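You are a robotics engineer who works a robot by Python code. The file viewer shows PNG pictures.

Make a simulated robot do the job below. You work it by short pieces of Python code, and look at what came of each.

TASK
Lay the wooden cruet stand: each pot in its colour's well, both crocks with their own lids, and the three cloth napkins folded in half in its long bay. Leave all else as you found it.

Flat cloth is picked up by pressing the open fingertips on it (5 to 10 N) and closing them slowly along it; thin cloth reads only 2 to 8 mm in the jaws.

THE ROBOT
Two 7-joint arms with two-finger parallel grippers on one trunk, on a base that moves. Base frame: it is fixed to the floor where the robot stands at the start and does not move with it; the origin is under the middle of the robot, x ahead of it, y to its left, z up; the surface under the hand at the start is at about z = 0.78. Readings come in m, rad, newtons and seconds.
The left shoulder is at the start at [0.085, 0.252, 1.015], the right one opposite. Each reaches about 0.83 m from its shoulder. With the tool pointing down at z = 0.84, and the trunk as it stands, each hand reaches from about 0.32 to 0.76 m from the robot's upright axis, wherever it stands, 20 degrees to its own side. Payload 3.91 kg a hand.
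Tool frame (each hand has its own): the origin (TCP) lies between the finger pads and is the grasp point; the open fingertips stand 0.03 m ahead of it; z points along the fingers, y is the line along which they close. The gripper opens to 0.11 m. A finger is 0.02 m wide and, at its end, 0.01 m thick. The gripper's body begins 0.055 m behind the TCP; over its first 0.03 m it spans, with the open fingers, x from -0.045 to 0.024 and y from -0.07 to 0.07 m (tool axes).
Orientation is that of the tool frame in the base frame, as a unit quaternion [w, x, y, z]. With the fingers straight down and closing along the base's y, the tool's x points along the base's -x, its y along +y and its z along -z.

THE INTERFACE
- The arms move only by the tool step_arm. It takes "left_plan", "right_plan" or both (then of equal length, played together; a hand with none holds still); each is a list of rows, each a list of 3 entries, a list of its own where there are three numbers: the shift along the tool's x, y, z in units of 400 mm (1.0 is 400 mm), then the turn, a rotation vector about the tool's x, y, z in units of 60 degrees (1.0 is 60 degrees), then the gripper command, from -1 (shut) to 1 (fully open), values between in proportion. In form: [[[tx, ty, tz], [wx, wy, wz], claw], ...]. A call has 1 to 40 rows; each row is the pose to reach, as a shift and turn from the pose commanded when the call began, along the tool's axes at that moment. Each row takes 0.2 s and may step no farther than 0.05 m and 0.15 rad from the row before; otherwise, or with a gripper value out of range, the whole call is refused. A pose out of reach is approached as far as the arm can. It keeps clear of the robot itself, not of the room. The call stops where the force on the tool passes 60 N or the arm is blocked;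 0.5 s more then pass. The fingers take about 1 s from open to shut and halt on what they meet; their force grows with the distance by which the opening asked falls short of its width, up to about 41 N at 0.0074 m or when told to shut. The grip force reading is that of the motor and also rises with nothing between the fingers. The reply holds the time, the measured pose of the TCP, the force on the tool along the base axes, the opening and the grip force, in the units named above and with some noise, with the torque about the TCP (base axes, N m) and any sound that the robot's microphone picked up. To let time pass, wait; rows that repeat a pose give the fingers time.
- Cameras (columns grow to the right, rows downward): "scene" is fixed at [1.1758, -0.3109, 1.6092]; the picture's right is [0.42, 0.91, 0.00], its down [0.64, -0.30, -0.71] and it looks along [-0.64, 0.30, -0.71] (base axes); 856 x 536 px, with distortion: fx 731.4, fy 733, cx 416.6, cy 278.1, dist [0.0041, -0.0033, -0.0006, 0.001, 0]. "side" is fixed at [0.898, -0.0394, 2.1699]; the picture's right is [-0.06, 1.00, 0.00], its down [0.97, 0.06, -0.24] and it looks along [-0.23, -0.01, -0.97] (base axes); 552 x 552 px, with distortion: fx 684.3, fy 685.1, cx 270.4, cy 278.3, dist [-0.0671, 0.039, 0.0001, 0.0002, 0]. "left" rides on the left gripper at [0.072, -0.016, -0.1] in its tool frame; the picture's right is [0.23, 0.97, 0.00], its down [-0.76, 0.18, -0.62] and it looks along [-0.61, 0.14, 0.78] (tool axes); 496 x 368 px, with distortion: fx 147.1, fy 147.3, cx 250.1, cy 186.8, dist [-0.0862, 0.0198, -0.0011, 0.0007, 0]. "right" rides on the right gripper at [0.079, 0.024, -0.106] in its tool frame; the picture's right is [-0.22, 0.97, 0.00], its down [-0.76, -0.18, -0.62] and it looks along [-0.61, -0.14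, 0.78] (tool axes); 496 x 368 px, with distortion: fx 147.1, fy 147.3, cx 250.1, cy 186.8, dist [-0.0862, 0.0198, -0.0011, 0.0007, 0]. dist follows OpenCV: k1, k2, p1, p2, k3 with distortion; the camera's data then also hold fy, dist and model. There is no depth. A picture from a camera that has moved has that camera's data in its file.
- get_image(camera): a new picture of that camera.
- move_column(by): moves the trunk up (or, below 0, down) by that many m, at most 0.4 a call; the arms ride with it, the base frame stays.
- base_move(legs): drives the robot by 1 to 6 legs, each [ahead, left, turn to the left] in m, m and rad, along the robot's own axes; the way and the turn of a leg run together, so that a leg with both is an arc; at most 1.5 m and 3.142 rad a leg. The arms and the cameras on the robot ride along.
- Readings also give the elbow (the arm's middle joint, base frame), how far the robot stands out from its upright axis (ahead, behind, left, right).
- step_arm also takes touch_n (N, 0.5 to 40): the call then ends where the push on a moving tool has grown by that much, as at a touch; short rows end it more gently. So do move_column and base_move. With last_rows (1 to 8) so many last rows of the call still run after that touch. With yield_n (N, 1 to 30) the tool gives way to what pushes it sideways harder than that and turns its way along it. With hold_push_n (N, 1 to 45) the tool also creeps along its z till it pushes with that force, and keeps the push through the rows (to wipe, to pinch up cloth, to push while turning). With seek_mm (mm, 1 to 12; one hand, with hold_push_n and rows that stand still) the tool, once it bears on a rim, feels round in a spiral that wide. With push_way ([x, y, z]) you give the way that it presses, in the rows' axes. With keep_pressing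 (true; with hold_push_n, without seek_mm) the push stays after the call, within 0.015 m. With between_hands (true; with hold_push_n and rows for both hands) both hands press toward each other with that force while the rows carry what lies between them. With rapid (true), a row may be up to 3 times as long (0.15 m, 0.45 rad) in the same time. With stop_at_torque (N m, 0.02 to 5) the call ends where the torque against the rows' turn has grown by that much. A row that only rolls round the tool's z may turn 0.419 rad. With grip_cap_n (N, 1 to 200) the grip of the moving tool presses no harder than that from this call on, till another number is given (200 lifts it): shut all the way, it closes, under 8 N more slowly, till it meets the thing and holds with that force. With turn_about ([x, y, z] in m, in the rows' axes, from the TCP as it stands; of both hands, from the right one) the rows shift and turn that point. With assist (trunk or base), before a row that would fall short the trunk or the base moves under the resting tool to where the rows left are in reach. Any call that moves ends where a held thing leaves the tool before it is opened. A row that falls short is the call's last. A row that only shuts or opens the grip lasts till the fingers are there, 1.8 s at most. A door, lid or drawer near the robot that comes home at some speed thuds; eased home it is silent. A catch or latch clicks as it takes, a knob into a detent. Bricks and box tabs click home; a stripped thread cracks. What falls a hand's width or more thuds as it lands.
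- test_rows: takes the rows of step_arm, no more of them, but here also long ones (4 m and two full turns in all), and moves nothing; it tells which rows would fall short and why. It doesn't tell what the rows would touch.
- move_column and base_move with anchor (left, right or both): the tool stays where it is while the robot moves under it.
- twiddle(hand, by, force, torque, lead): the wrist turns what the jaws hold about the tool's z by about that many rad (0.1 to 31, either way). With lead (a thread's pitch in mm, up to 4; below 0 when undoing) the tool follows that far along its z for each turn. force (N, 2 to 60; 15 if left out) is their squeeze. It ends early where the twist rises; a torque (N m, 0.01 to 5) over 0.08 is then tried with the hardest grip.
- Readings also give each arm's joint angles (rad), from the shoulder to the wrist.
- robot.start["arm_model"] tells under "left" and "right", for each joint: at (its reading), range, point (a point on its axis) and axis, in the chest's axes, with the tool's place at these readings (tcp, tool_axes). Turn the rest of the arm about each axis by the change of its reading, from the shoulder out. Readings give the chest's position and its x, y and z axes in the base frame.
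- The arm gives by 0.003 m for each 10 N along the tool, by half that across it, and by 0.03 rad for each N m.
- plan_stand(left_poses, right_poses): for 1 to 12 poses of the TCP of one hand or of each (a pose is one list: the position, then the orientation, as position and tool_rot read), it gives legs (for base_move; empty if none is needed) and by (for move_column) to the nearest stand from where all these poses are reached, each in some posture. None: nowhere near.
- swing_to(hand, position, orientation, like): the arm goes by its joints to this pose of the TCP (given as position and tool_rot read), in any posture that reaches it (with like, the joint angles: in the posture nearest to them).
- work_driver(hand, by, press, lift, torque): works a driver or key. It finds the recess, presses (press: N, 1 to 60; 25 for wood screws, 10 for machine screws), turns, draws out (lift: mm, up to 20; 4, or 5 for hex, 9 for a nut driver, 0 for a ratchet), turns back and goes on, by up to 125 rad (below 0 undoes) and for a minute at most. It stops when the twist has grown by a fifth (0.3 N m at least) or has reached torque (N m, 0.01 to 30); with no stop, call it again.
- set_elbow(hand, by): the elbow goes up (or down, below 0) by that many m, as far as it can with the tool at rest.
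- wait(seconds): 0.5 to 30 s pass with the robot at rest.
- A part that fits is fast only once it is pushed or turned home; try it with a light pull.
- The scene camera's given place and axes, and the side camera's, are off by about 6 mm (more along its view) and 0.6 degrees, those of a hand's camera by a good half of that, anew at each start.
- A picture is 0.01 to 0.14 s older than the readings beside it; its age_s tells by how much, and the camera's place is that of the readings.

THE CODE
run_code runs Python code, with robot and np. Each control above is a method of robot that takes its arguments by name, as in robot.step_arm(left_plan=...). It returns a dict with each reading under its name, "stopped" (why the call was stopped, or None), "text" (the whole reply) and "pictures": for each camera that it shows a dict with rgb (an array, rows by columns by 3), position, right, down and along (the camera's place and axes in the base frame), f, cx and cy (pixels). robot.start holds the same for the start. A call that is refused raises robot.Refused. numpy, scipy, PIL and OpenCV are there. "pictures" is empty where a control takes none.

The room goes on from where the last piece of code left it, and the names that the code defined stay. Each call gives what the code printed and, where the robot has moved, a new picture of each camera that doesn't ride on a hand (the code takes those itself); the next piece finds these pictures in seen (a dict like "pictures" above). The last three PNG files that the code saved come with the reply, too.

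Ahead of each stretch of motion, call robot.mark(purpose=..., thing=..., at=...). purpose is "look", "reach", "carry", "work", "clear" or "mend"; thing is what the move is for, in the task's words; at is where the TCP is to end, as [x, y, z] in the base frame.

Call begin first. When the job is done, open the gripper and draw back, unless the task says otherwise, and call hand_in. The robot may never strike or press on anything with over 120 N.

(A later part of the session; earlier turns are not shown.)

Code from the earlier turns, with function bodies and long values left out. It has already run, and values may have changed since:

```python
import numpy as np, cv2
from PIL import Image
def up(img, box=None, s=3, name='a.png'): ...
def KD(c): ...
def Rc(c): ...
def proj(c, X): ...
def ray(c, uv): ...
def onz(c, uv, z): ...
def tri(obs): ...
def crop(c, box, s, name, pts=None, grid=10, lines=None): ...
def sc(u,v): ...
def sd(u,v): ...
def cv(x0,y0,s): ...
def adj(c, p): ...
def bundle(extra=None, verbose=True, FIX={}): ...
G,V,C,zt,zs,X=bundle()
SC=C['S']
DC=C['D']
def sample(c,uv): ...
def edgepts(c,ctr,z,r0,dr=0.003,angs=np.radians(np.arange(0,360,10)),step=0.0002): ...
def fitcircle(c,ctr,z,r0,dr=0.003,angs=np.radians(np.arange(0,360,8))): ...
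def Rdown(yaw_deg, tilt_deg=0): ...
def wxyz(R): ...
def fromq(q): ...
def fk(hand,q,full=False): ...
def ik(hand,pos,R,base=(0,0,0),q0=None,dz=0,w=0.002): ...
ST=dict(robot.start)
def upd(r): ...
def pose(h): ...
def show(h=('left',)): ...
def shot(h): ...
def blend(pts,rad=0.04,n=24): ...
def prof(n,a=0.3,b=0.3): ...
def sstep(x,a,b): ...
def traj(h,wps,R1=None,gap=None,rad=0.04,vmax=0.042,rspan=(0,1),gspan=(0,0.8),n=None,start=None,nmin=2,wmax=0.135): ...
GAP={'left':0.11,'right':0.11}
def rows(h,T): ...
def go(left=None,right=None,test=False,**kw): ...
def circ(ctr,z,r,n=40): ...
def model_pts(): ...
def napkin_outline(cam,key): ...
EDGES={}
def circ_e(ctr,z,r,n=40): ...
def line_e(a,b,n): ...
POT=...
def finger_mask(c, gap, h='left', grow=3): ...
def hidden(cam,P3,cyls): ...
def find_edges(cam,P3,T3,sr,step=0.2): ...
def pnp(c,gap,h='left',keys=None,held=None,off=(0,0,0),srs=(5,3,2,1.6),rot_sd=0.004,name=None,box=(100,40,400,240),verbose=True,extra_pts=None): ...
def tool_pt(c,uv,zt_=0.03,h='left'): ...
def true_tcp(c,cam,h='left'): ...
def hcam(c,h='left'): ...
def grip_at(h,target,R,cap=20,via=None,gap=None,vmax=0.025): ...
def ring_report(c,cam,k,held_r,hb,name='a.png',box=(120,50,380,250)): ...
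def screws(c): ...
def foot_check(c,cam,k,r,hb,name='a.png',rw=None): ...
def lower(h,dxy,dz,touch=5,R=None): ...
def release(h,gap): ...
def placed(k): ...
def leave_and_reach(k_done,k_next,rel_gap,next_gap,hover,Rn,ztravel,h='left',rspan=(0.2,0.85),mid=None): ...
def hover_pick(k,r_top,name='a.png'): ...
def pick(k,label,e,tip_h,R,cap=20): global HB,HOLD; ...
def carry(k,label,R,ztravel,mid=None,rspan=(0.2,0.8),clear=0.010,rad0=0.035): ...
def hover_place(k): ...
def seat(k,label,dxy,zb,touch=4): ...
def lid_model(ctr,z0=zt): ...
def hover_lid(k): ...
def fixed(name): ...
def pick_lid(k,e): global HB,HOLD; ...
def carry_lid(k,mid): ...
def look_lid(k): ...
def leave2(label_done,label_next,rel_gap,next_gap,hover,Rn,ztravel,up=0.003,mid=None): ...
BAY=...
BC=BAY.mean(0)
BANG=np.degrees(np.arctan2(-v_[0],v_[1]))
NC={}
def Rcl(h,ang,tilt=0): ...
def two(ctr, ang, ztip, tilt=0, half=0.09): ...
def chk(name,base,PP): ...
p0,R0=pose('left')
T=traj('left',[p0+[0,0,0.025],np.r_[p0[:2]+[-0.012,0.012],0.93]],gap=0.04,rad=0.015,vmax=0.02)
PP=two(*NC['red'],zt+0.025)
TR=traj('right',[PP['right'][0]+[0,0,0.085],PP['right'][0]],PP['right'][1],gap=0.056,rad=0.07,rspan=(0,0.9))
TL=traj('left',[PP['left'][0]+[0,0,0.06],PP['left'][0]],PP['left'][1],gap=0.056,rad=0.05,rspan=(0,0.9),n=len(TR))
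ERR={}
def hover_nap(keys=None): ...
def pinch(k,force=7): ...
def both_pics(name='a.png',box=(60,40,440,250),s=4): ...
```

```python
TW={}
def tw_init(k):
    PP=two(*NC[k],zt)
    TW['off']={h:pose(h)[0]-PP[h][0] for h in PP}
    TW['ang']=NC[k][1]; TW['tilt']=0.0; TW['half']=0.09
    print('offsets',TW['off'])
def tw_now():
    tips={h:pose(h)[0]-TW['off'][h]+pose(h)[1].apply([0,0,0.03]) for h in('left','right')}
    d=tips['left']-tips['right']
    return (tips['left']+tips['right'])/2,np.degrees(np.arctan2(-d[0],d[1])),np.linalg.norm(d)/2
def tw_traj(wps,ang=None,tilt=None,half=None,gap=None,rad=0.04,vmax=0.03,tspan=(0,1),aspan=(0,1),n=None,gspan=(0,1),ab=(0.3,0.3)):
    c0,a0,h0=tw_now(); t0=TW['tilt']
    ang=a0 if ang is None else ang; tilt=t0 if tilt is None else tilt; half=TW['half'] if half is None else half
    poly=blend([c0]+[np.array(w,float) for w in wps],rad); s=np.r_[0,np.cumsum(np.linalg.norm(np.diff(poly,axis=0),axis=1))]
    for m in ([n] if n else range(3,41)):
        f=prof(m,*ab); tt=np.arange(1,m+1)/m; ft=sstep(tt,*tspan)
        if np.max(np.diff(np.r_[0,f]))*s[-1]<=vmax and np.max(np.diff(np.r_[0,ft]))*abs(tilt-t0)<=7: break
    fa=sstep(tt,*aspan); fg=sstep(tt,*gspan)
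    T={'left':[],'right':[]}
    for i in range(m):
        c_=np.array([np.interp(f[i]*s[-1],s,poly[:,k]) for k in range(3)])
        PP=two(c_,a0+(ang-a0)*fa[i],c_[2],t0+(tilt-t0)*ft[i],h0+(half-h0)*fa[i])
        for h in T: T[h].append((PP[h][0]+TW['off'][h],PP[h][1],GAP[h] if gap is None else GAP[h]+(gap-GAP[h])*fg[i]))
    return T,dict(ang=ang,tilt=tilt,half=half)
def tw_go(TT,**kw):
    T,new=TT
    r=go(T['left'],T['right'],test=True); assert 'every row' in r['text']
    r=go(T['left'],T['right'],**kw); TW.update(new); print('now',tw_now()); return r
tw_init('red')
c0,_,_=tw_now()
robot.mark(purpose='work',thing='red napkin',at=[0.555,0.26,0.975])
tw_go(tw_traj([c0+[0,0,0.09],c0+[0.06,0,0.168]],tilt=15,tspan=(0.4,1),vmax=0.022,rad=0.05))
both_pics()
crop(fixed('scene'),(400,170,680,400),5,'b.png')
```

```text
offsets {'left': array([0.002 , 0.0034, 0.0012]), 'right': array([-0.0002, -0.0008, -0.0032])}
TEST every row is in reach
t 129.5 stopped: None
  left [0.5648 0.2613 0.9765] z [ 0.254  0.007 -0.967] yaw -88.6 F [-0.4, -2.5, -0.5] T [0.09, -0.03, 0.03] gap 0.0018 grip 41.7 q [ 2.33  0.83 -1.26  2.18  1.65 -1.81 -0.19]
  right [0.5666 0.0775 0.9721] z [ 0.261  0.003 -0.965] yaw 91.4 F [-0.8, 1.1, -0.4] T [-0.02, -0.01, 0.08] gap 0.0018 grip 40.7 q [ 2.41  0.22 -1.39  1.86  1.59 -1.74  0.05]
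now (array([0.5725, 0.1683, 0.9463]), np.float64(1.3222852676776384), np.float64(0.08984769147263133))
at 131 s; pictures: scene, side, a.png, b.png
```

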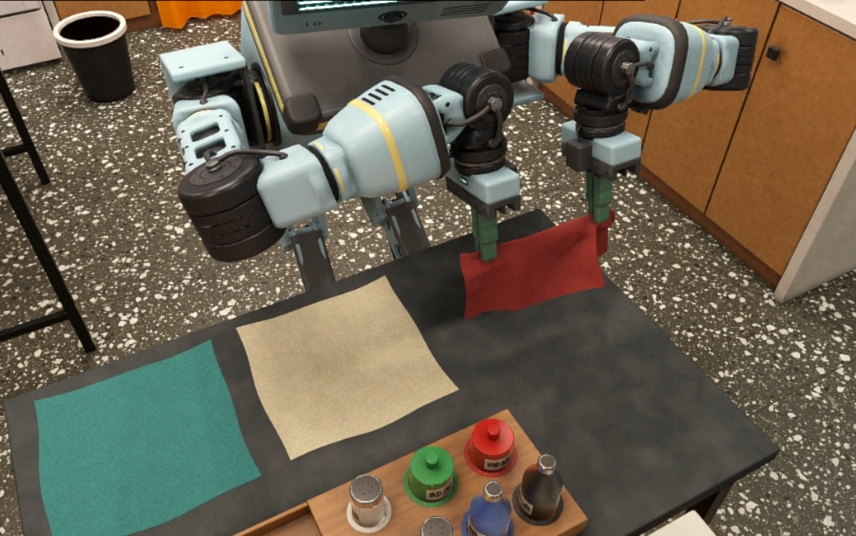

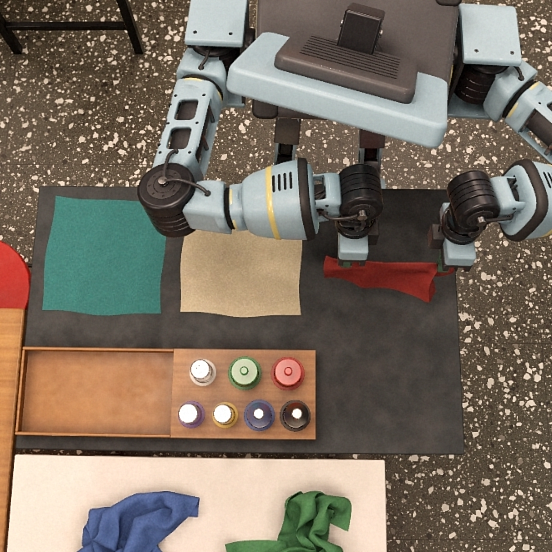

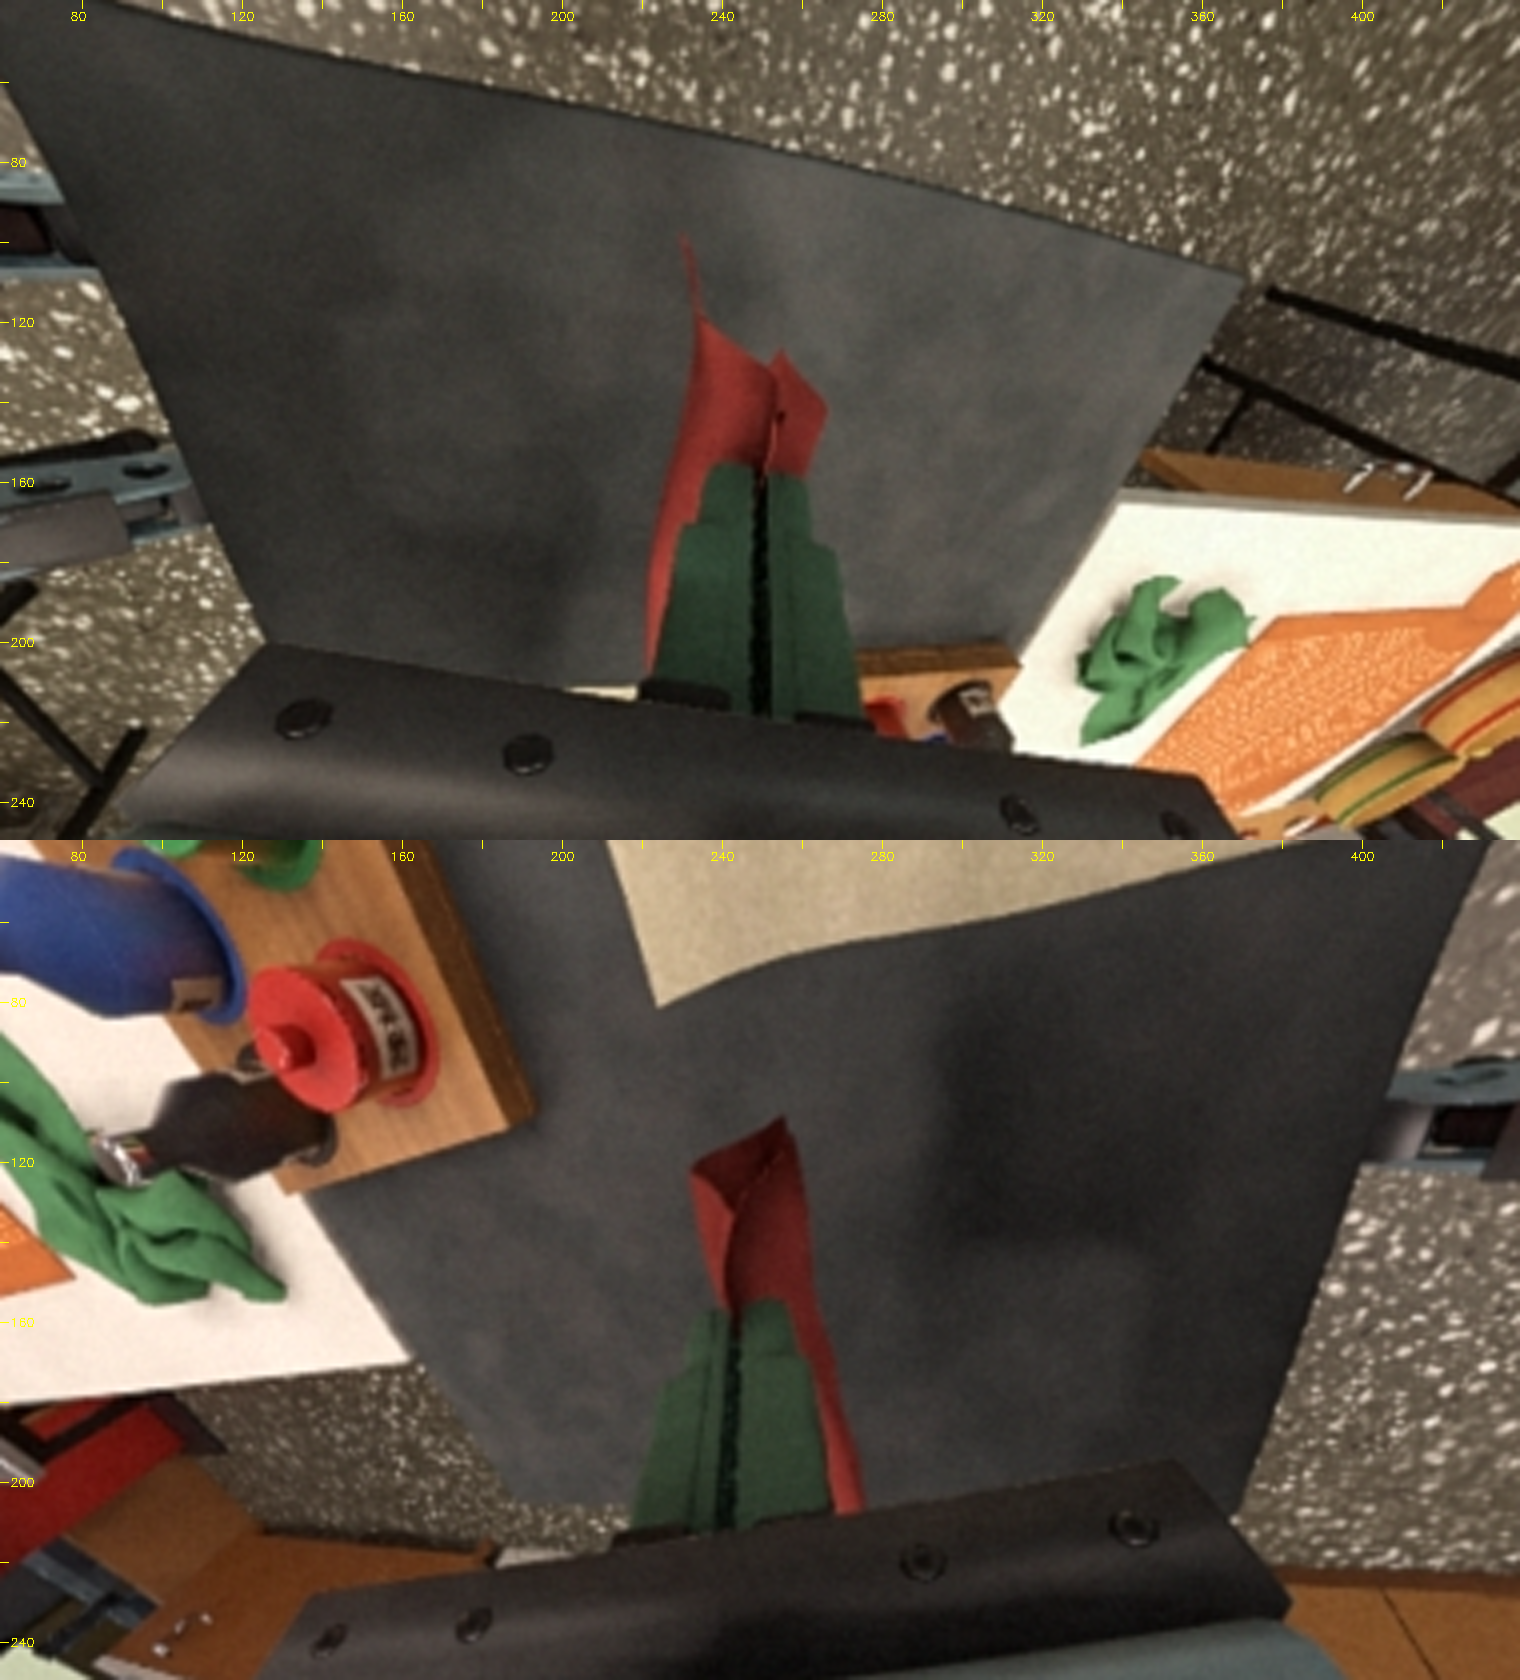

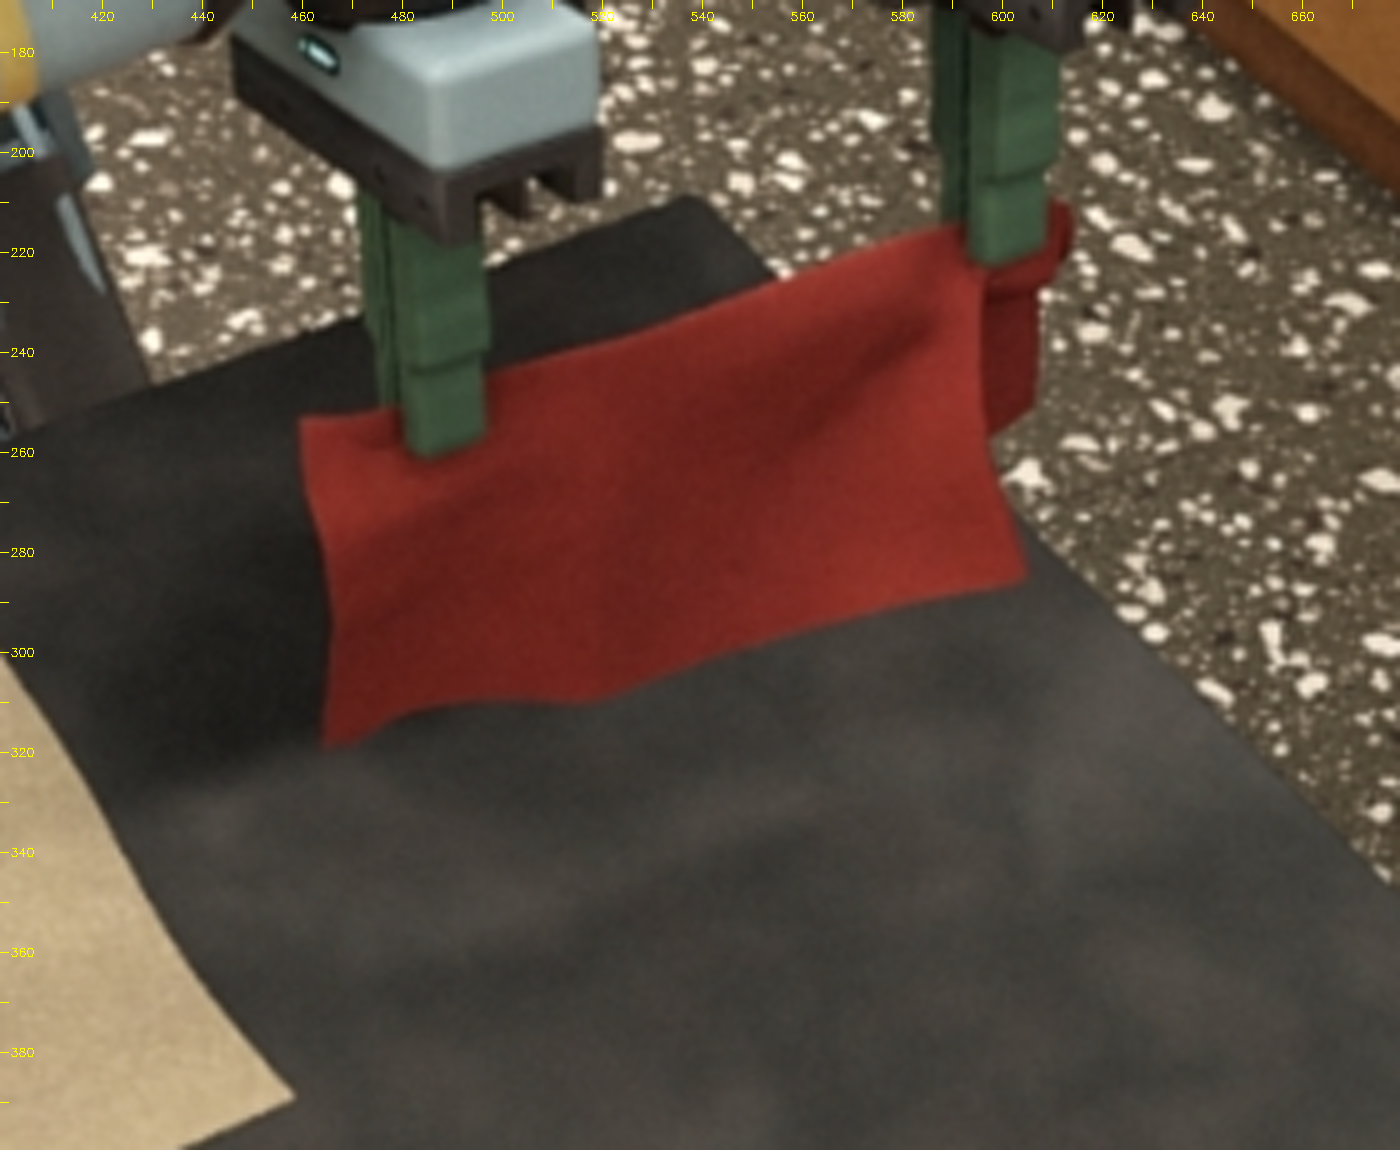

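```python
Sn,Dn=fixed('scene'),fixed('side')
crop(Dn,(310,230,480,320),9,'a.png')
cl=shot('left'); cr=shot('right')
Image.fromarray(np.hstack([crop(cl,(205,85,295,205),8,None),crop(cr,(205,85,295,205),8,None)])).save('b.png')
print('far flap right corner',tri([(SC,np.array((464,319.))),(hcam(cr,'right'),np.array((255.5,109.)))]))
print('far flap left corner',tri([(SC,np.array((605,285.))),(DC,np.array((432,301.)))]))
```

```text
far flap right corner (array([0.5807, 0.0452, 0.8444]), [array([ 0.4, -0.1]), array([ 0.1, -0.5])])
far flap left corner (array([0.6148, 0.2606, 0.8497]), [array([0.9, 0.2]), array([-0.5, -0.5])])
at 131 s; pictures: a.png, b.png
```

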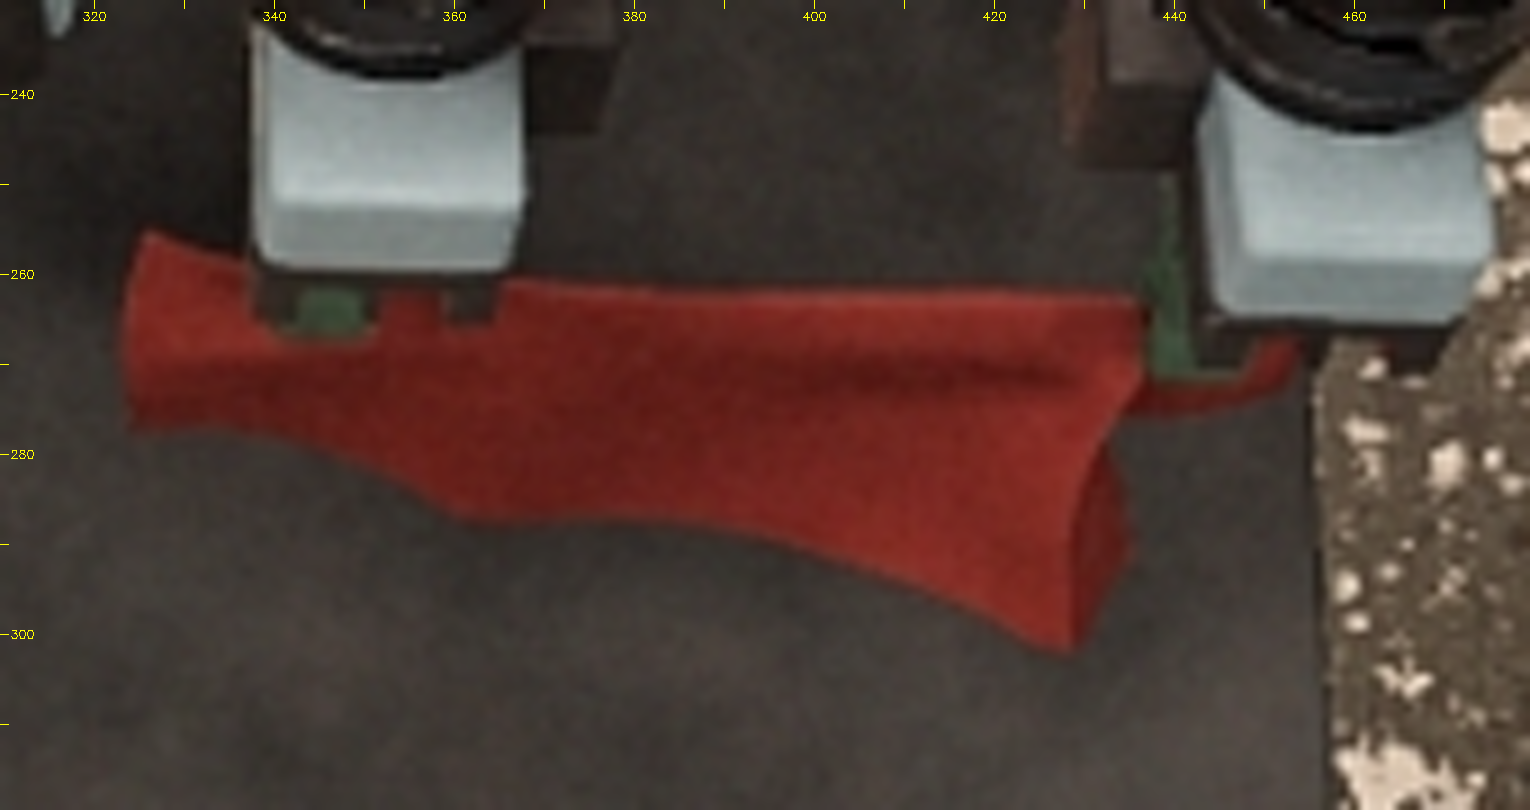

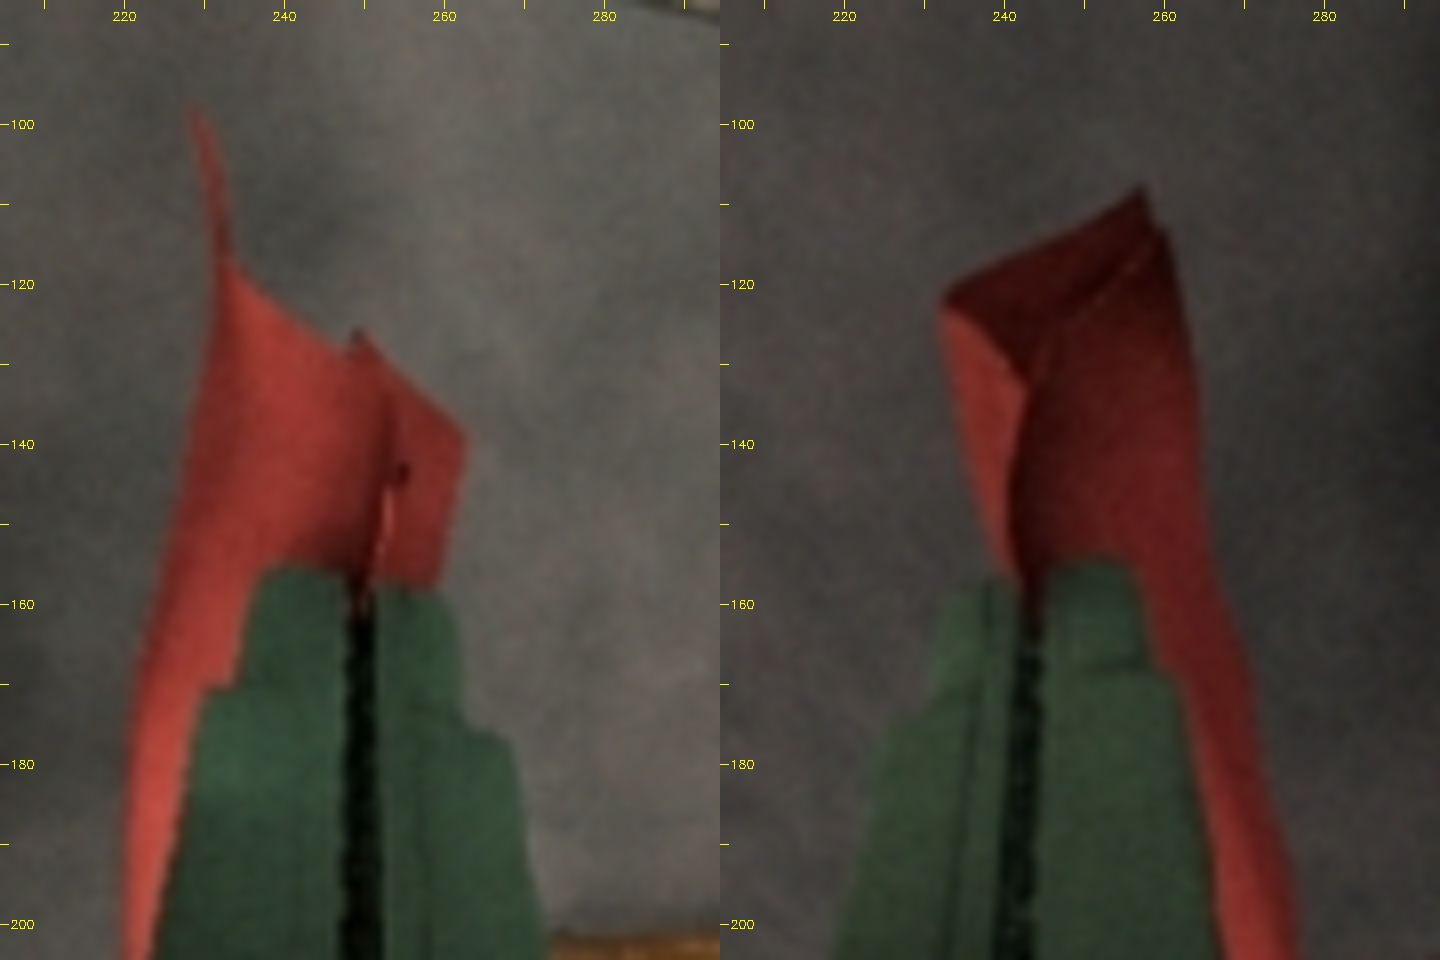

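```python
BU=np.array([np.cos(np.radians(BANG)),np.sin(np.radians(BANG)),0]); BV=np.array([-BU[1],BU[0],0])
def bay(u,v,z): return np.r_[BC[:2],0]+u*BU+v*BV+[0,0,z]
robot.mark(purpose='carry',thing='red napkin',at=[0.565,-0.08,0.976])
r=upd(robot.base_move(legs=[[0.0,-0.34,0.0]])); show(('left','right')); print(ST['robot x, y, heading'],tw_now())
TT=tw_traj([bay(-0.21,0,0.95),bay(0.02,0,0.945),bay(0.04,0,0.918)],ang=BANG,tilt=45,rad=[0.15,0.03],vmax=0.033,tspan=(0.35,0.95))
robot.mark(purpose='carry',thing='red napkin',at=TT[0]['left'][-1][0].tolist())
tw_go(TT)
both_pics()
crop(fixed('side'),(0,310,220,460),7,'b.png')
```

```text
t 134.1 stopped: None
  left [ 0.5646 -0.0787  0.9761] z [ 0.251  0.01  -0.968] yaw -88.5 F [-0.7, -2.5, -0.2] T [0.08, -0.07, 0.02] gap 0.0018 grip 41.3 q [ 2.33  0.83 -1.26  2.18  1.65 -1.81 -0.19]
  right [ 0.5663 -0.2626  0.9717] z [ 0.259  0.005 -0.966] yaw 91.6 F [-0.9, 0.9, 0.0] T [-0.01, 0.0, 0.1] gap 0.0018 grip 40.7 q [ 2.41  0.22 -1.39  1.86  1.59 -1.74  0.05]
[0.1186, -0.2731, 0.001] (array([ 0.5722, -0.1717,  0.9459]), np.float64(1.3009209171309275), np.float64(0.0899150532765513))
TEST every row is in reach
t 138.8 stopped: None
  left [ 0.8419 -0.2963  0.9408] z [ 0.705  0.029 -0.708] yaw -87.5 F [-0.3, -1.4, 0.0] T [0.07, 0.0, 0.09] gap 0.0018 grip 40.7 q [ 2.3   0.   -1.6   1.07  0.98 -1.28 -0.36]
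  right [ 0.8475 -0.4814  0.9365] z [ 0.706  0.029 -0.707] yaw 92.4 F [-1.2, 0.0, -0.9] T [0.0, -0.04, 0.12] gap 0.0018 grip 41.3 q [ 2.19  0.63 -1.44  1.48  0.98 -1.18 -0.68]
now (array([ 0.865 , -0.3893,  0.9184]), np.float64(2.4590035006653914), np.float64(0.09049451741120397))
at 139 s; pictures: scene, side, a.png, b.png
```

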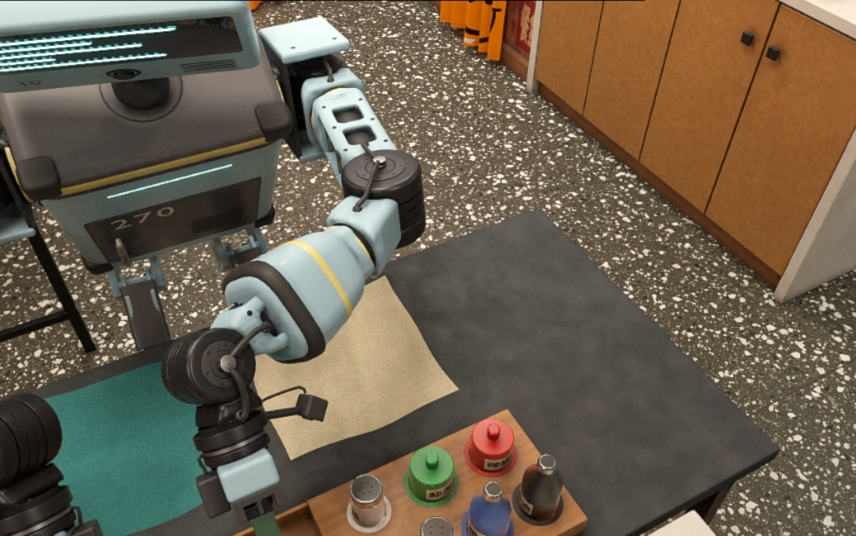

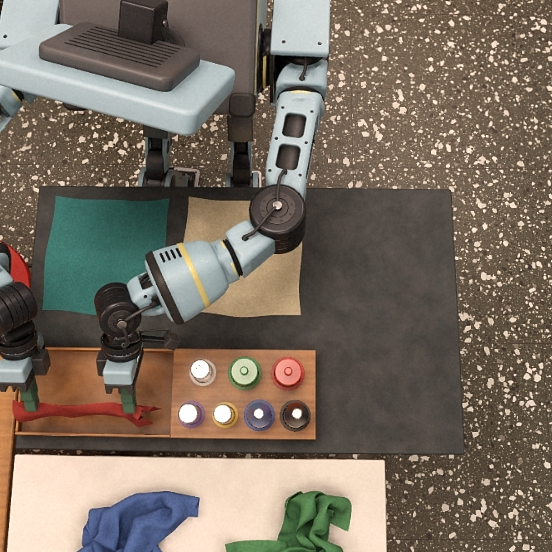

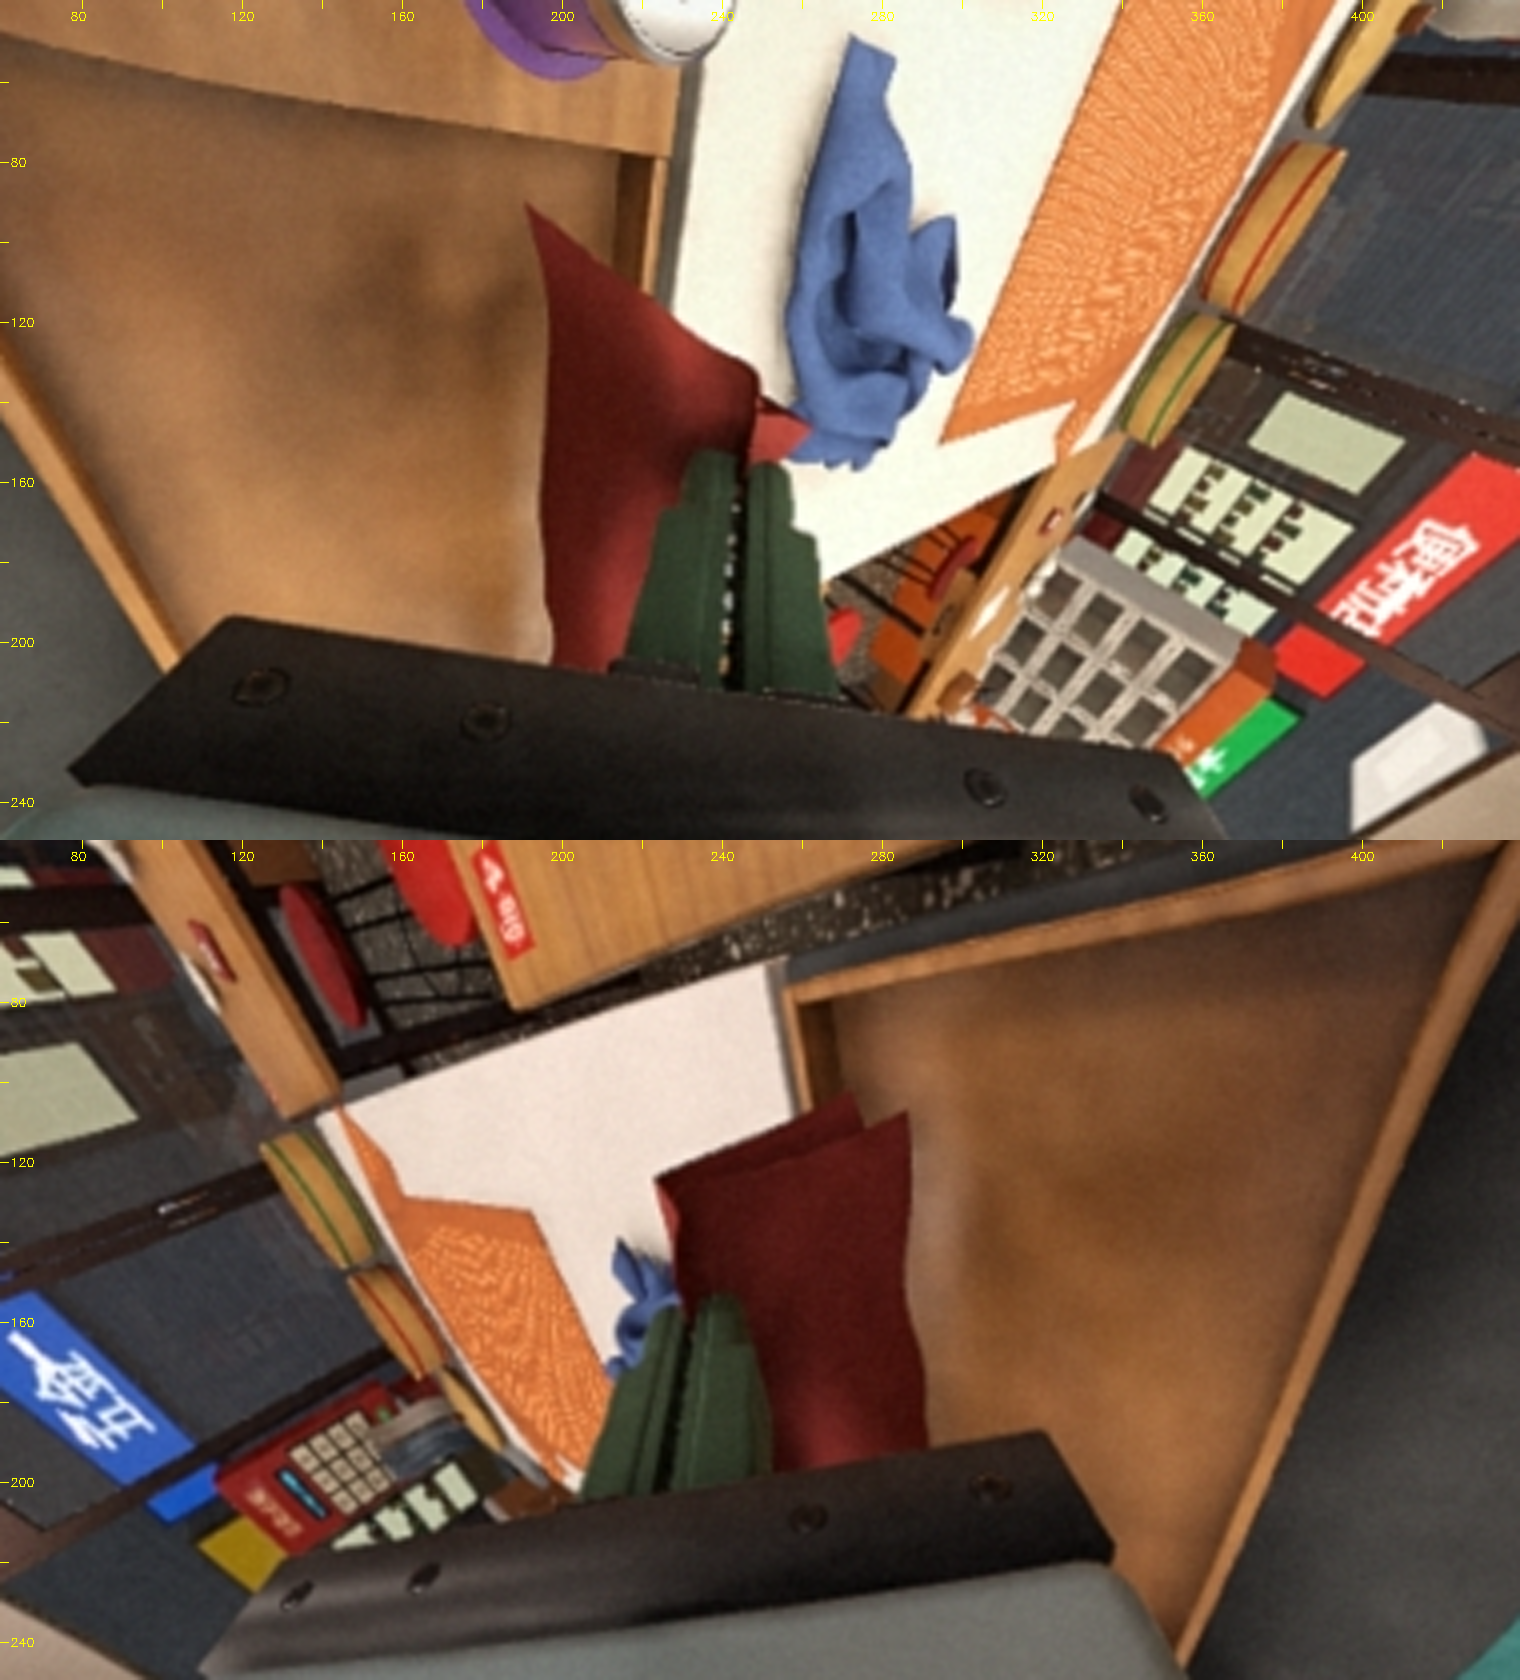

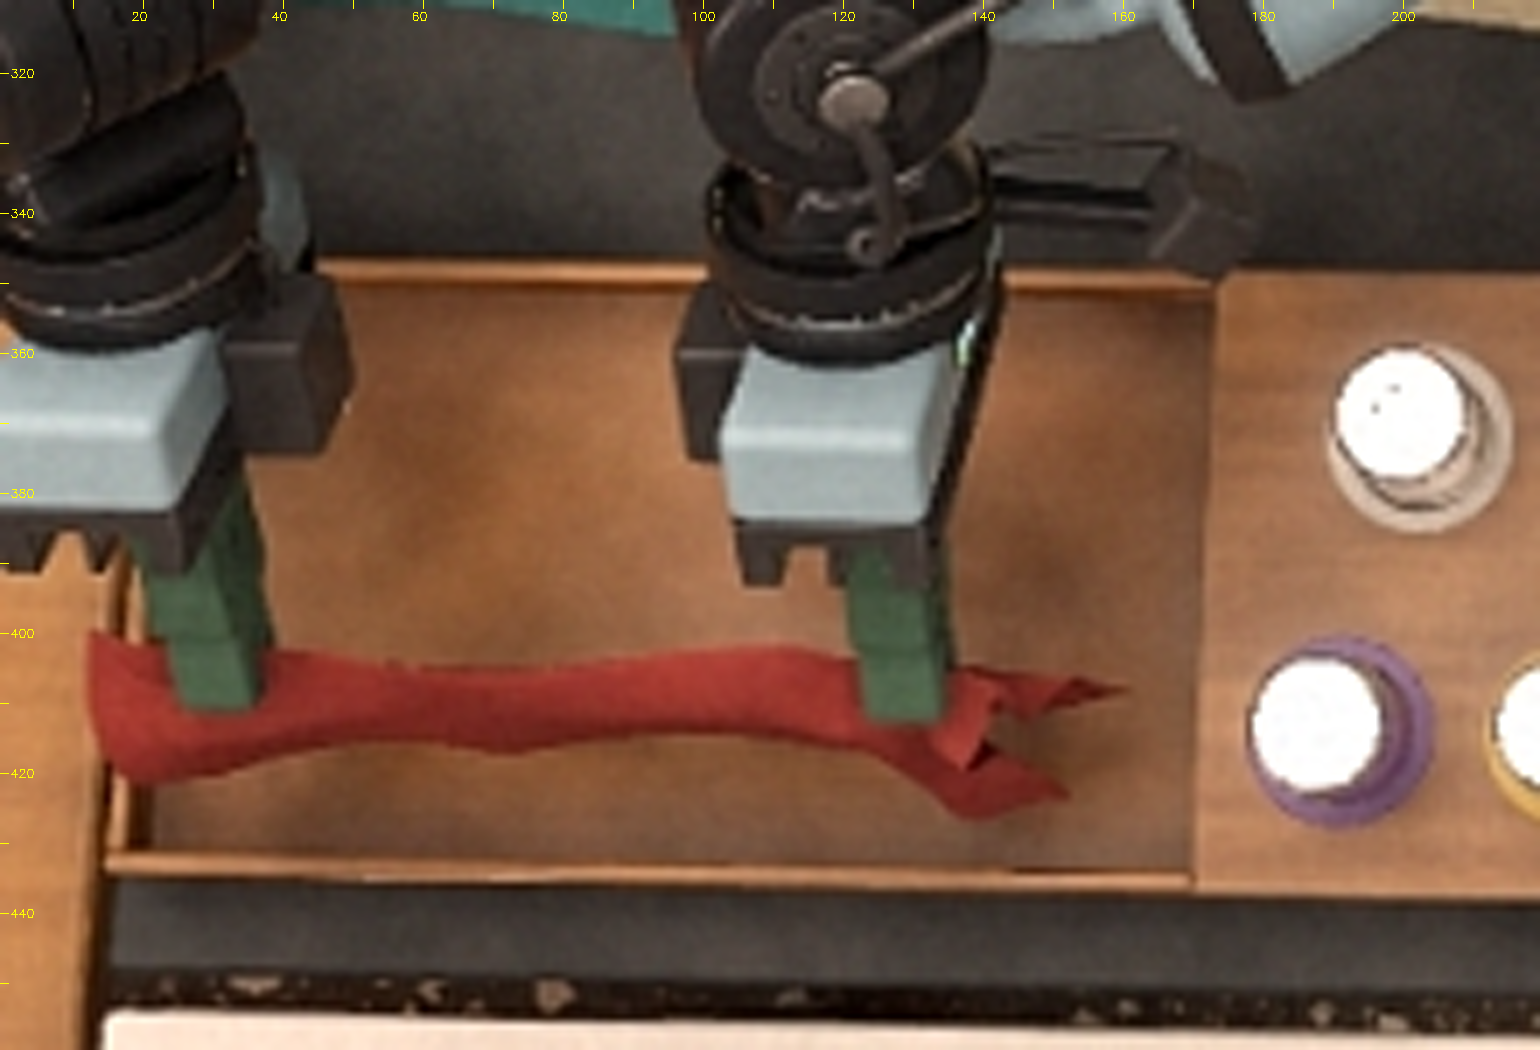

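```python
def tobay(p): d=np.atleast_2d(p)-np.r_[BC[:2],0]; return np.c_[d@BU,d@BV,d[:,2]]
BAYZ=0.8115
for i in range(4): EDGES['bay%d'%i]=line_e(np.r_[BAY[i][:2],BAYZ],np.r_[BAY[(i+1)%4][:2],BAYZ],24)
cl=hcam(shot('left')); cr=hcam(shot('right'),'right')
cl['position']=cl['position']+[-0.002,-0.003,-0.002]; cr['position']=cr['position']+[-0.001,0.001,0.003]
p,rr=tri([(cl,np.array((190.5,90.))),(DC,np.array((161,408.)))]); print('near-left',tobay(p),rr)
p,rr=tri([(cr,np.array((223,124.5))),(DC,np.array((13,400.)))]); print('fold right end',tobay(p),rr)
for z in(0.812,0.82): print(z,'far right',tobay(onz(cr,(272,103),z)),'near right',tobay(onz(cr,(286,107),z)),'far left',tobay(onz(DC,(152,423),z)))
pts=np.vstack([EDGES['bay%d'%i][0] for i in range(4)])
Image.fromarray(np.vstack([crop(c_,(40,20,460,230),3,None,proj(c_,pts),grid=20) for c_ in(cl,cr)])).save('a.png')
```

```text
near-left [[0.0321 0.135  0.8269]] [array([0.2, 2.1]), array([1., 0.])]
fold right end [[ 0.0283 -0.1285  0.9222]] [array([4.7, 4.8]), array([-3. ,  1.2])]
0.812 far right [[ 0.0646 -0.123   0.812 ]] near right [[ 0.0417 -0.1168  0.812 ]] far left [[0.0606 0.1142 0.812 ]]
0.82 far right [[ 0.0582 -0.1247  0.82  ]] near right [[ 0.0363 -0.1188  0.82  ]] far left [[0.0608 0.1156 0.82  ]]
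at 139 s; pictures: a.png
```

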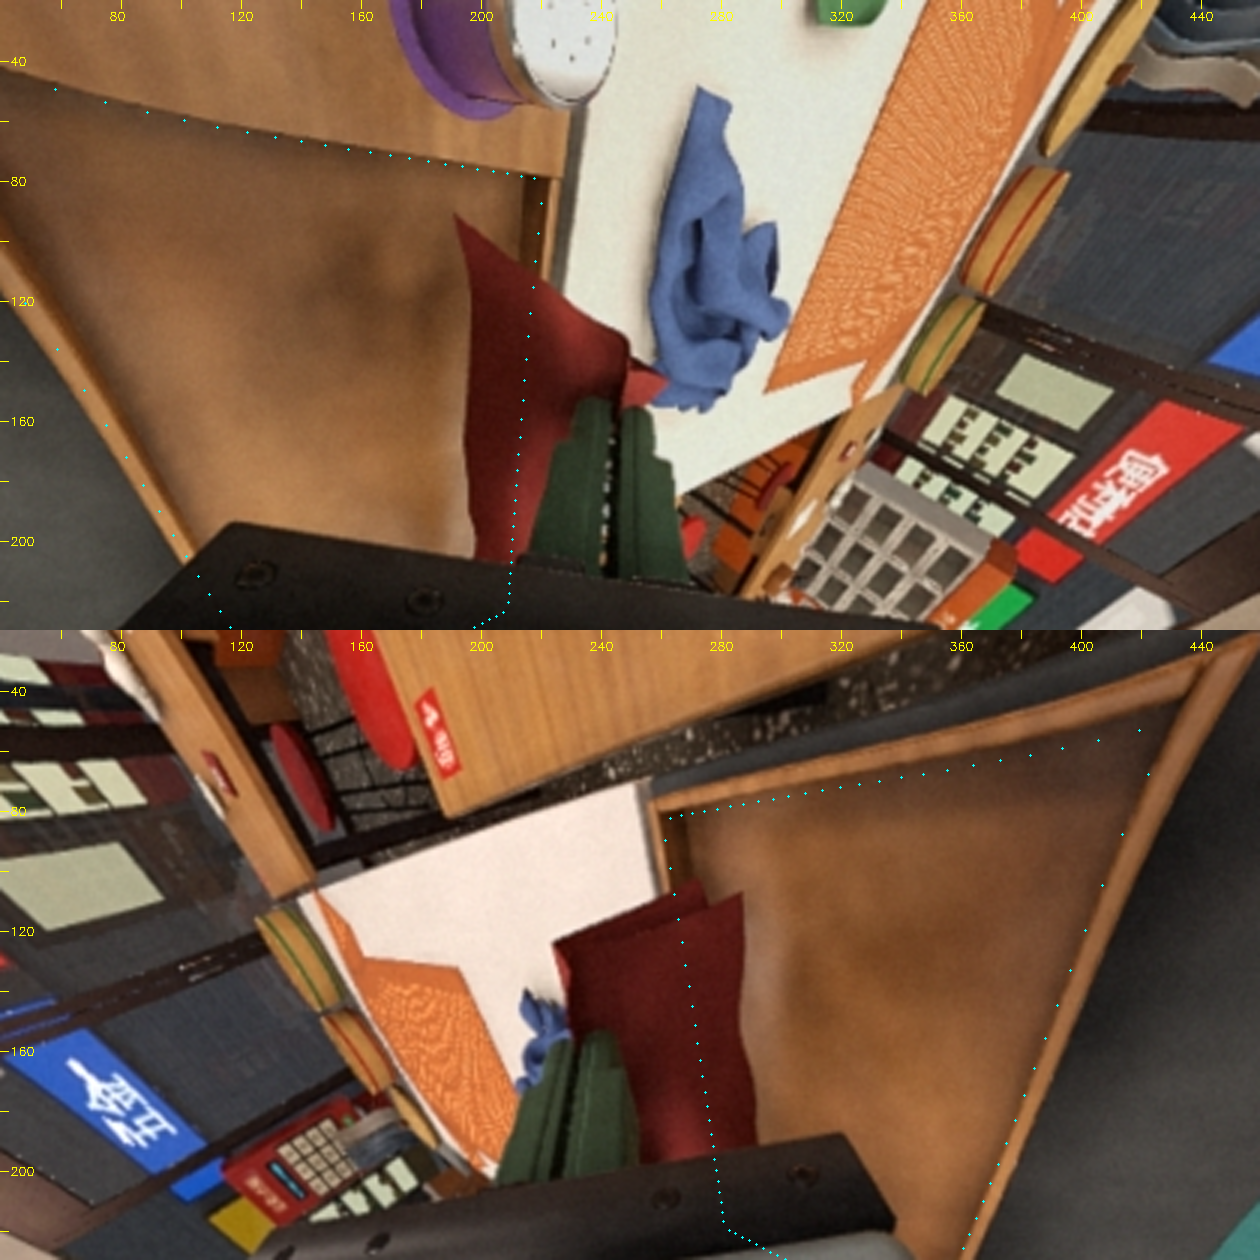

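```python
def lay_traj(zf,first=None,v=-0.003,uend=-0.040):
    wps=(first or [])+[bay(0.098,v,0.892),bay(0.025,v,0.862),bay(uend,v,zf+0.011)]
    return tw_traj(wps,ang=BANG,tilt=45,rad=[0.025]*len(first or [])+[0.02,0.05],vmax=0.014,ab=(0.15,0.2))
TT=lay_traj(0.7925,[bay(0.10,-0.003,0.92)])
print(len(TT[0]['left']))
r=go(TT[0]['left'],TT[0]['right'],test=True)
if 'every row' in r['text']:
    robot.mark(purpose='carry',thing='red napkin',at=TT[0]['left'][-1][0].tolist())
    tw_go(TT)
    both_pics()
    crop(fixed('side'),(0,310,220,460),7,'b.png')
```

```text
20
TEST every row is in reach
TEST every row is in reach
t 143.6 stopped: None
  left [ 0.762  -0.3051  0.8253] z [ 0.706  0.037 -0.707] yaw -87.4 F [0.1, -1.3, -0.1] T [0.08, 0.01, 0.07] gap 0.0018 grip 41.1 q [ 2.17  0.08 -1.74  1.45  0.78 -1.34  0.01]
  right [ 0.7687 -0.4893  0.8212] z [ 0.703  0.036 -0.71 ] yaw 92.9 F [-1.3, 0.1, -0.7] T [0.0, -0.06, 0.11] gap 0.0018 grip 40.3 q [ 1.99  0.81 -1.52  1.84  0.73 -1.13 -0.42]
now (array([ 0.7856, -0.3974,  0.803 ]), np.float64(2.7803606915950176), np.float64(0.09009023171776548))
at 144 s; pictures: scene, side, a.png, b.png
```

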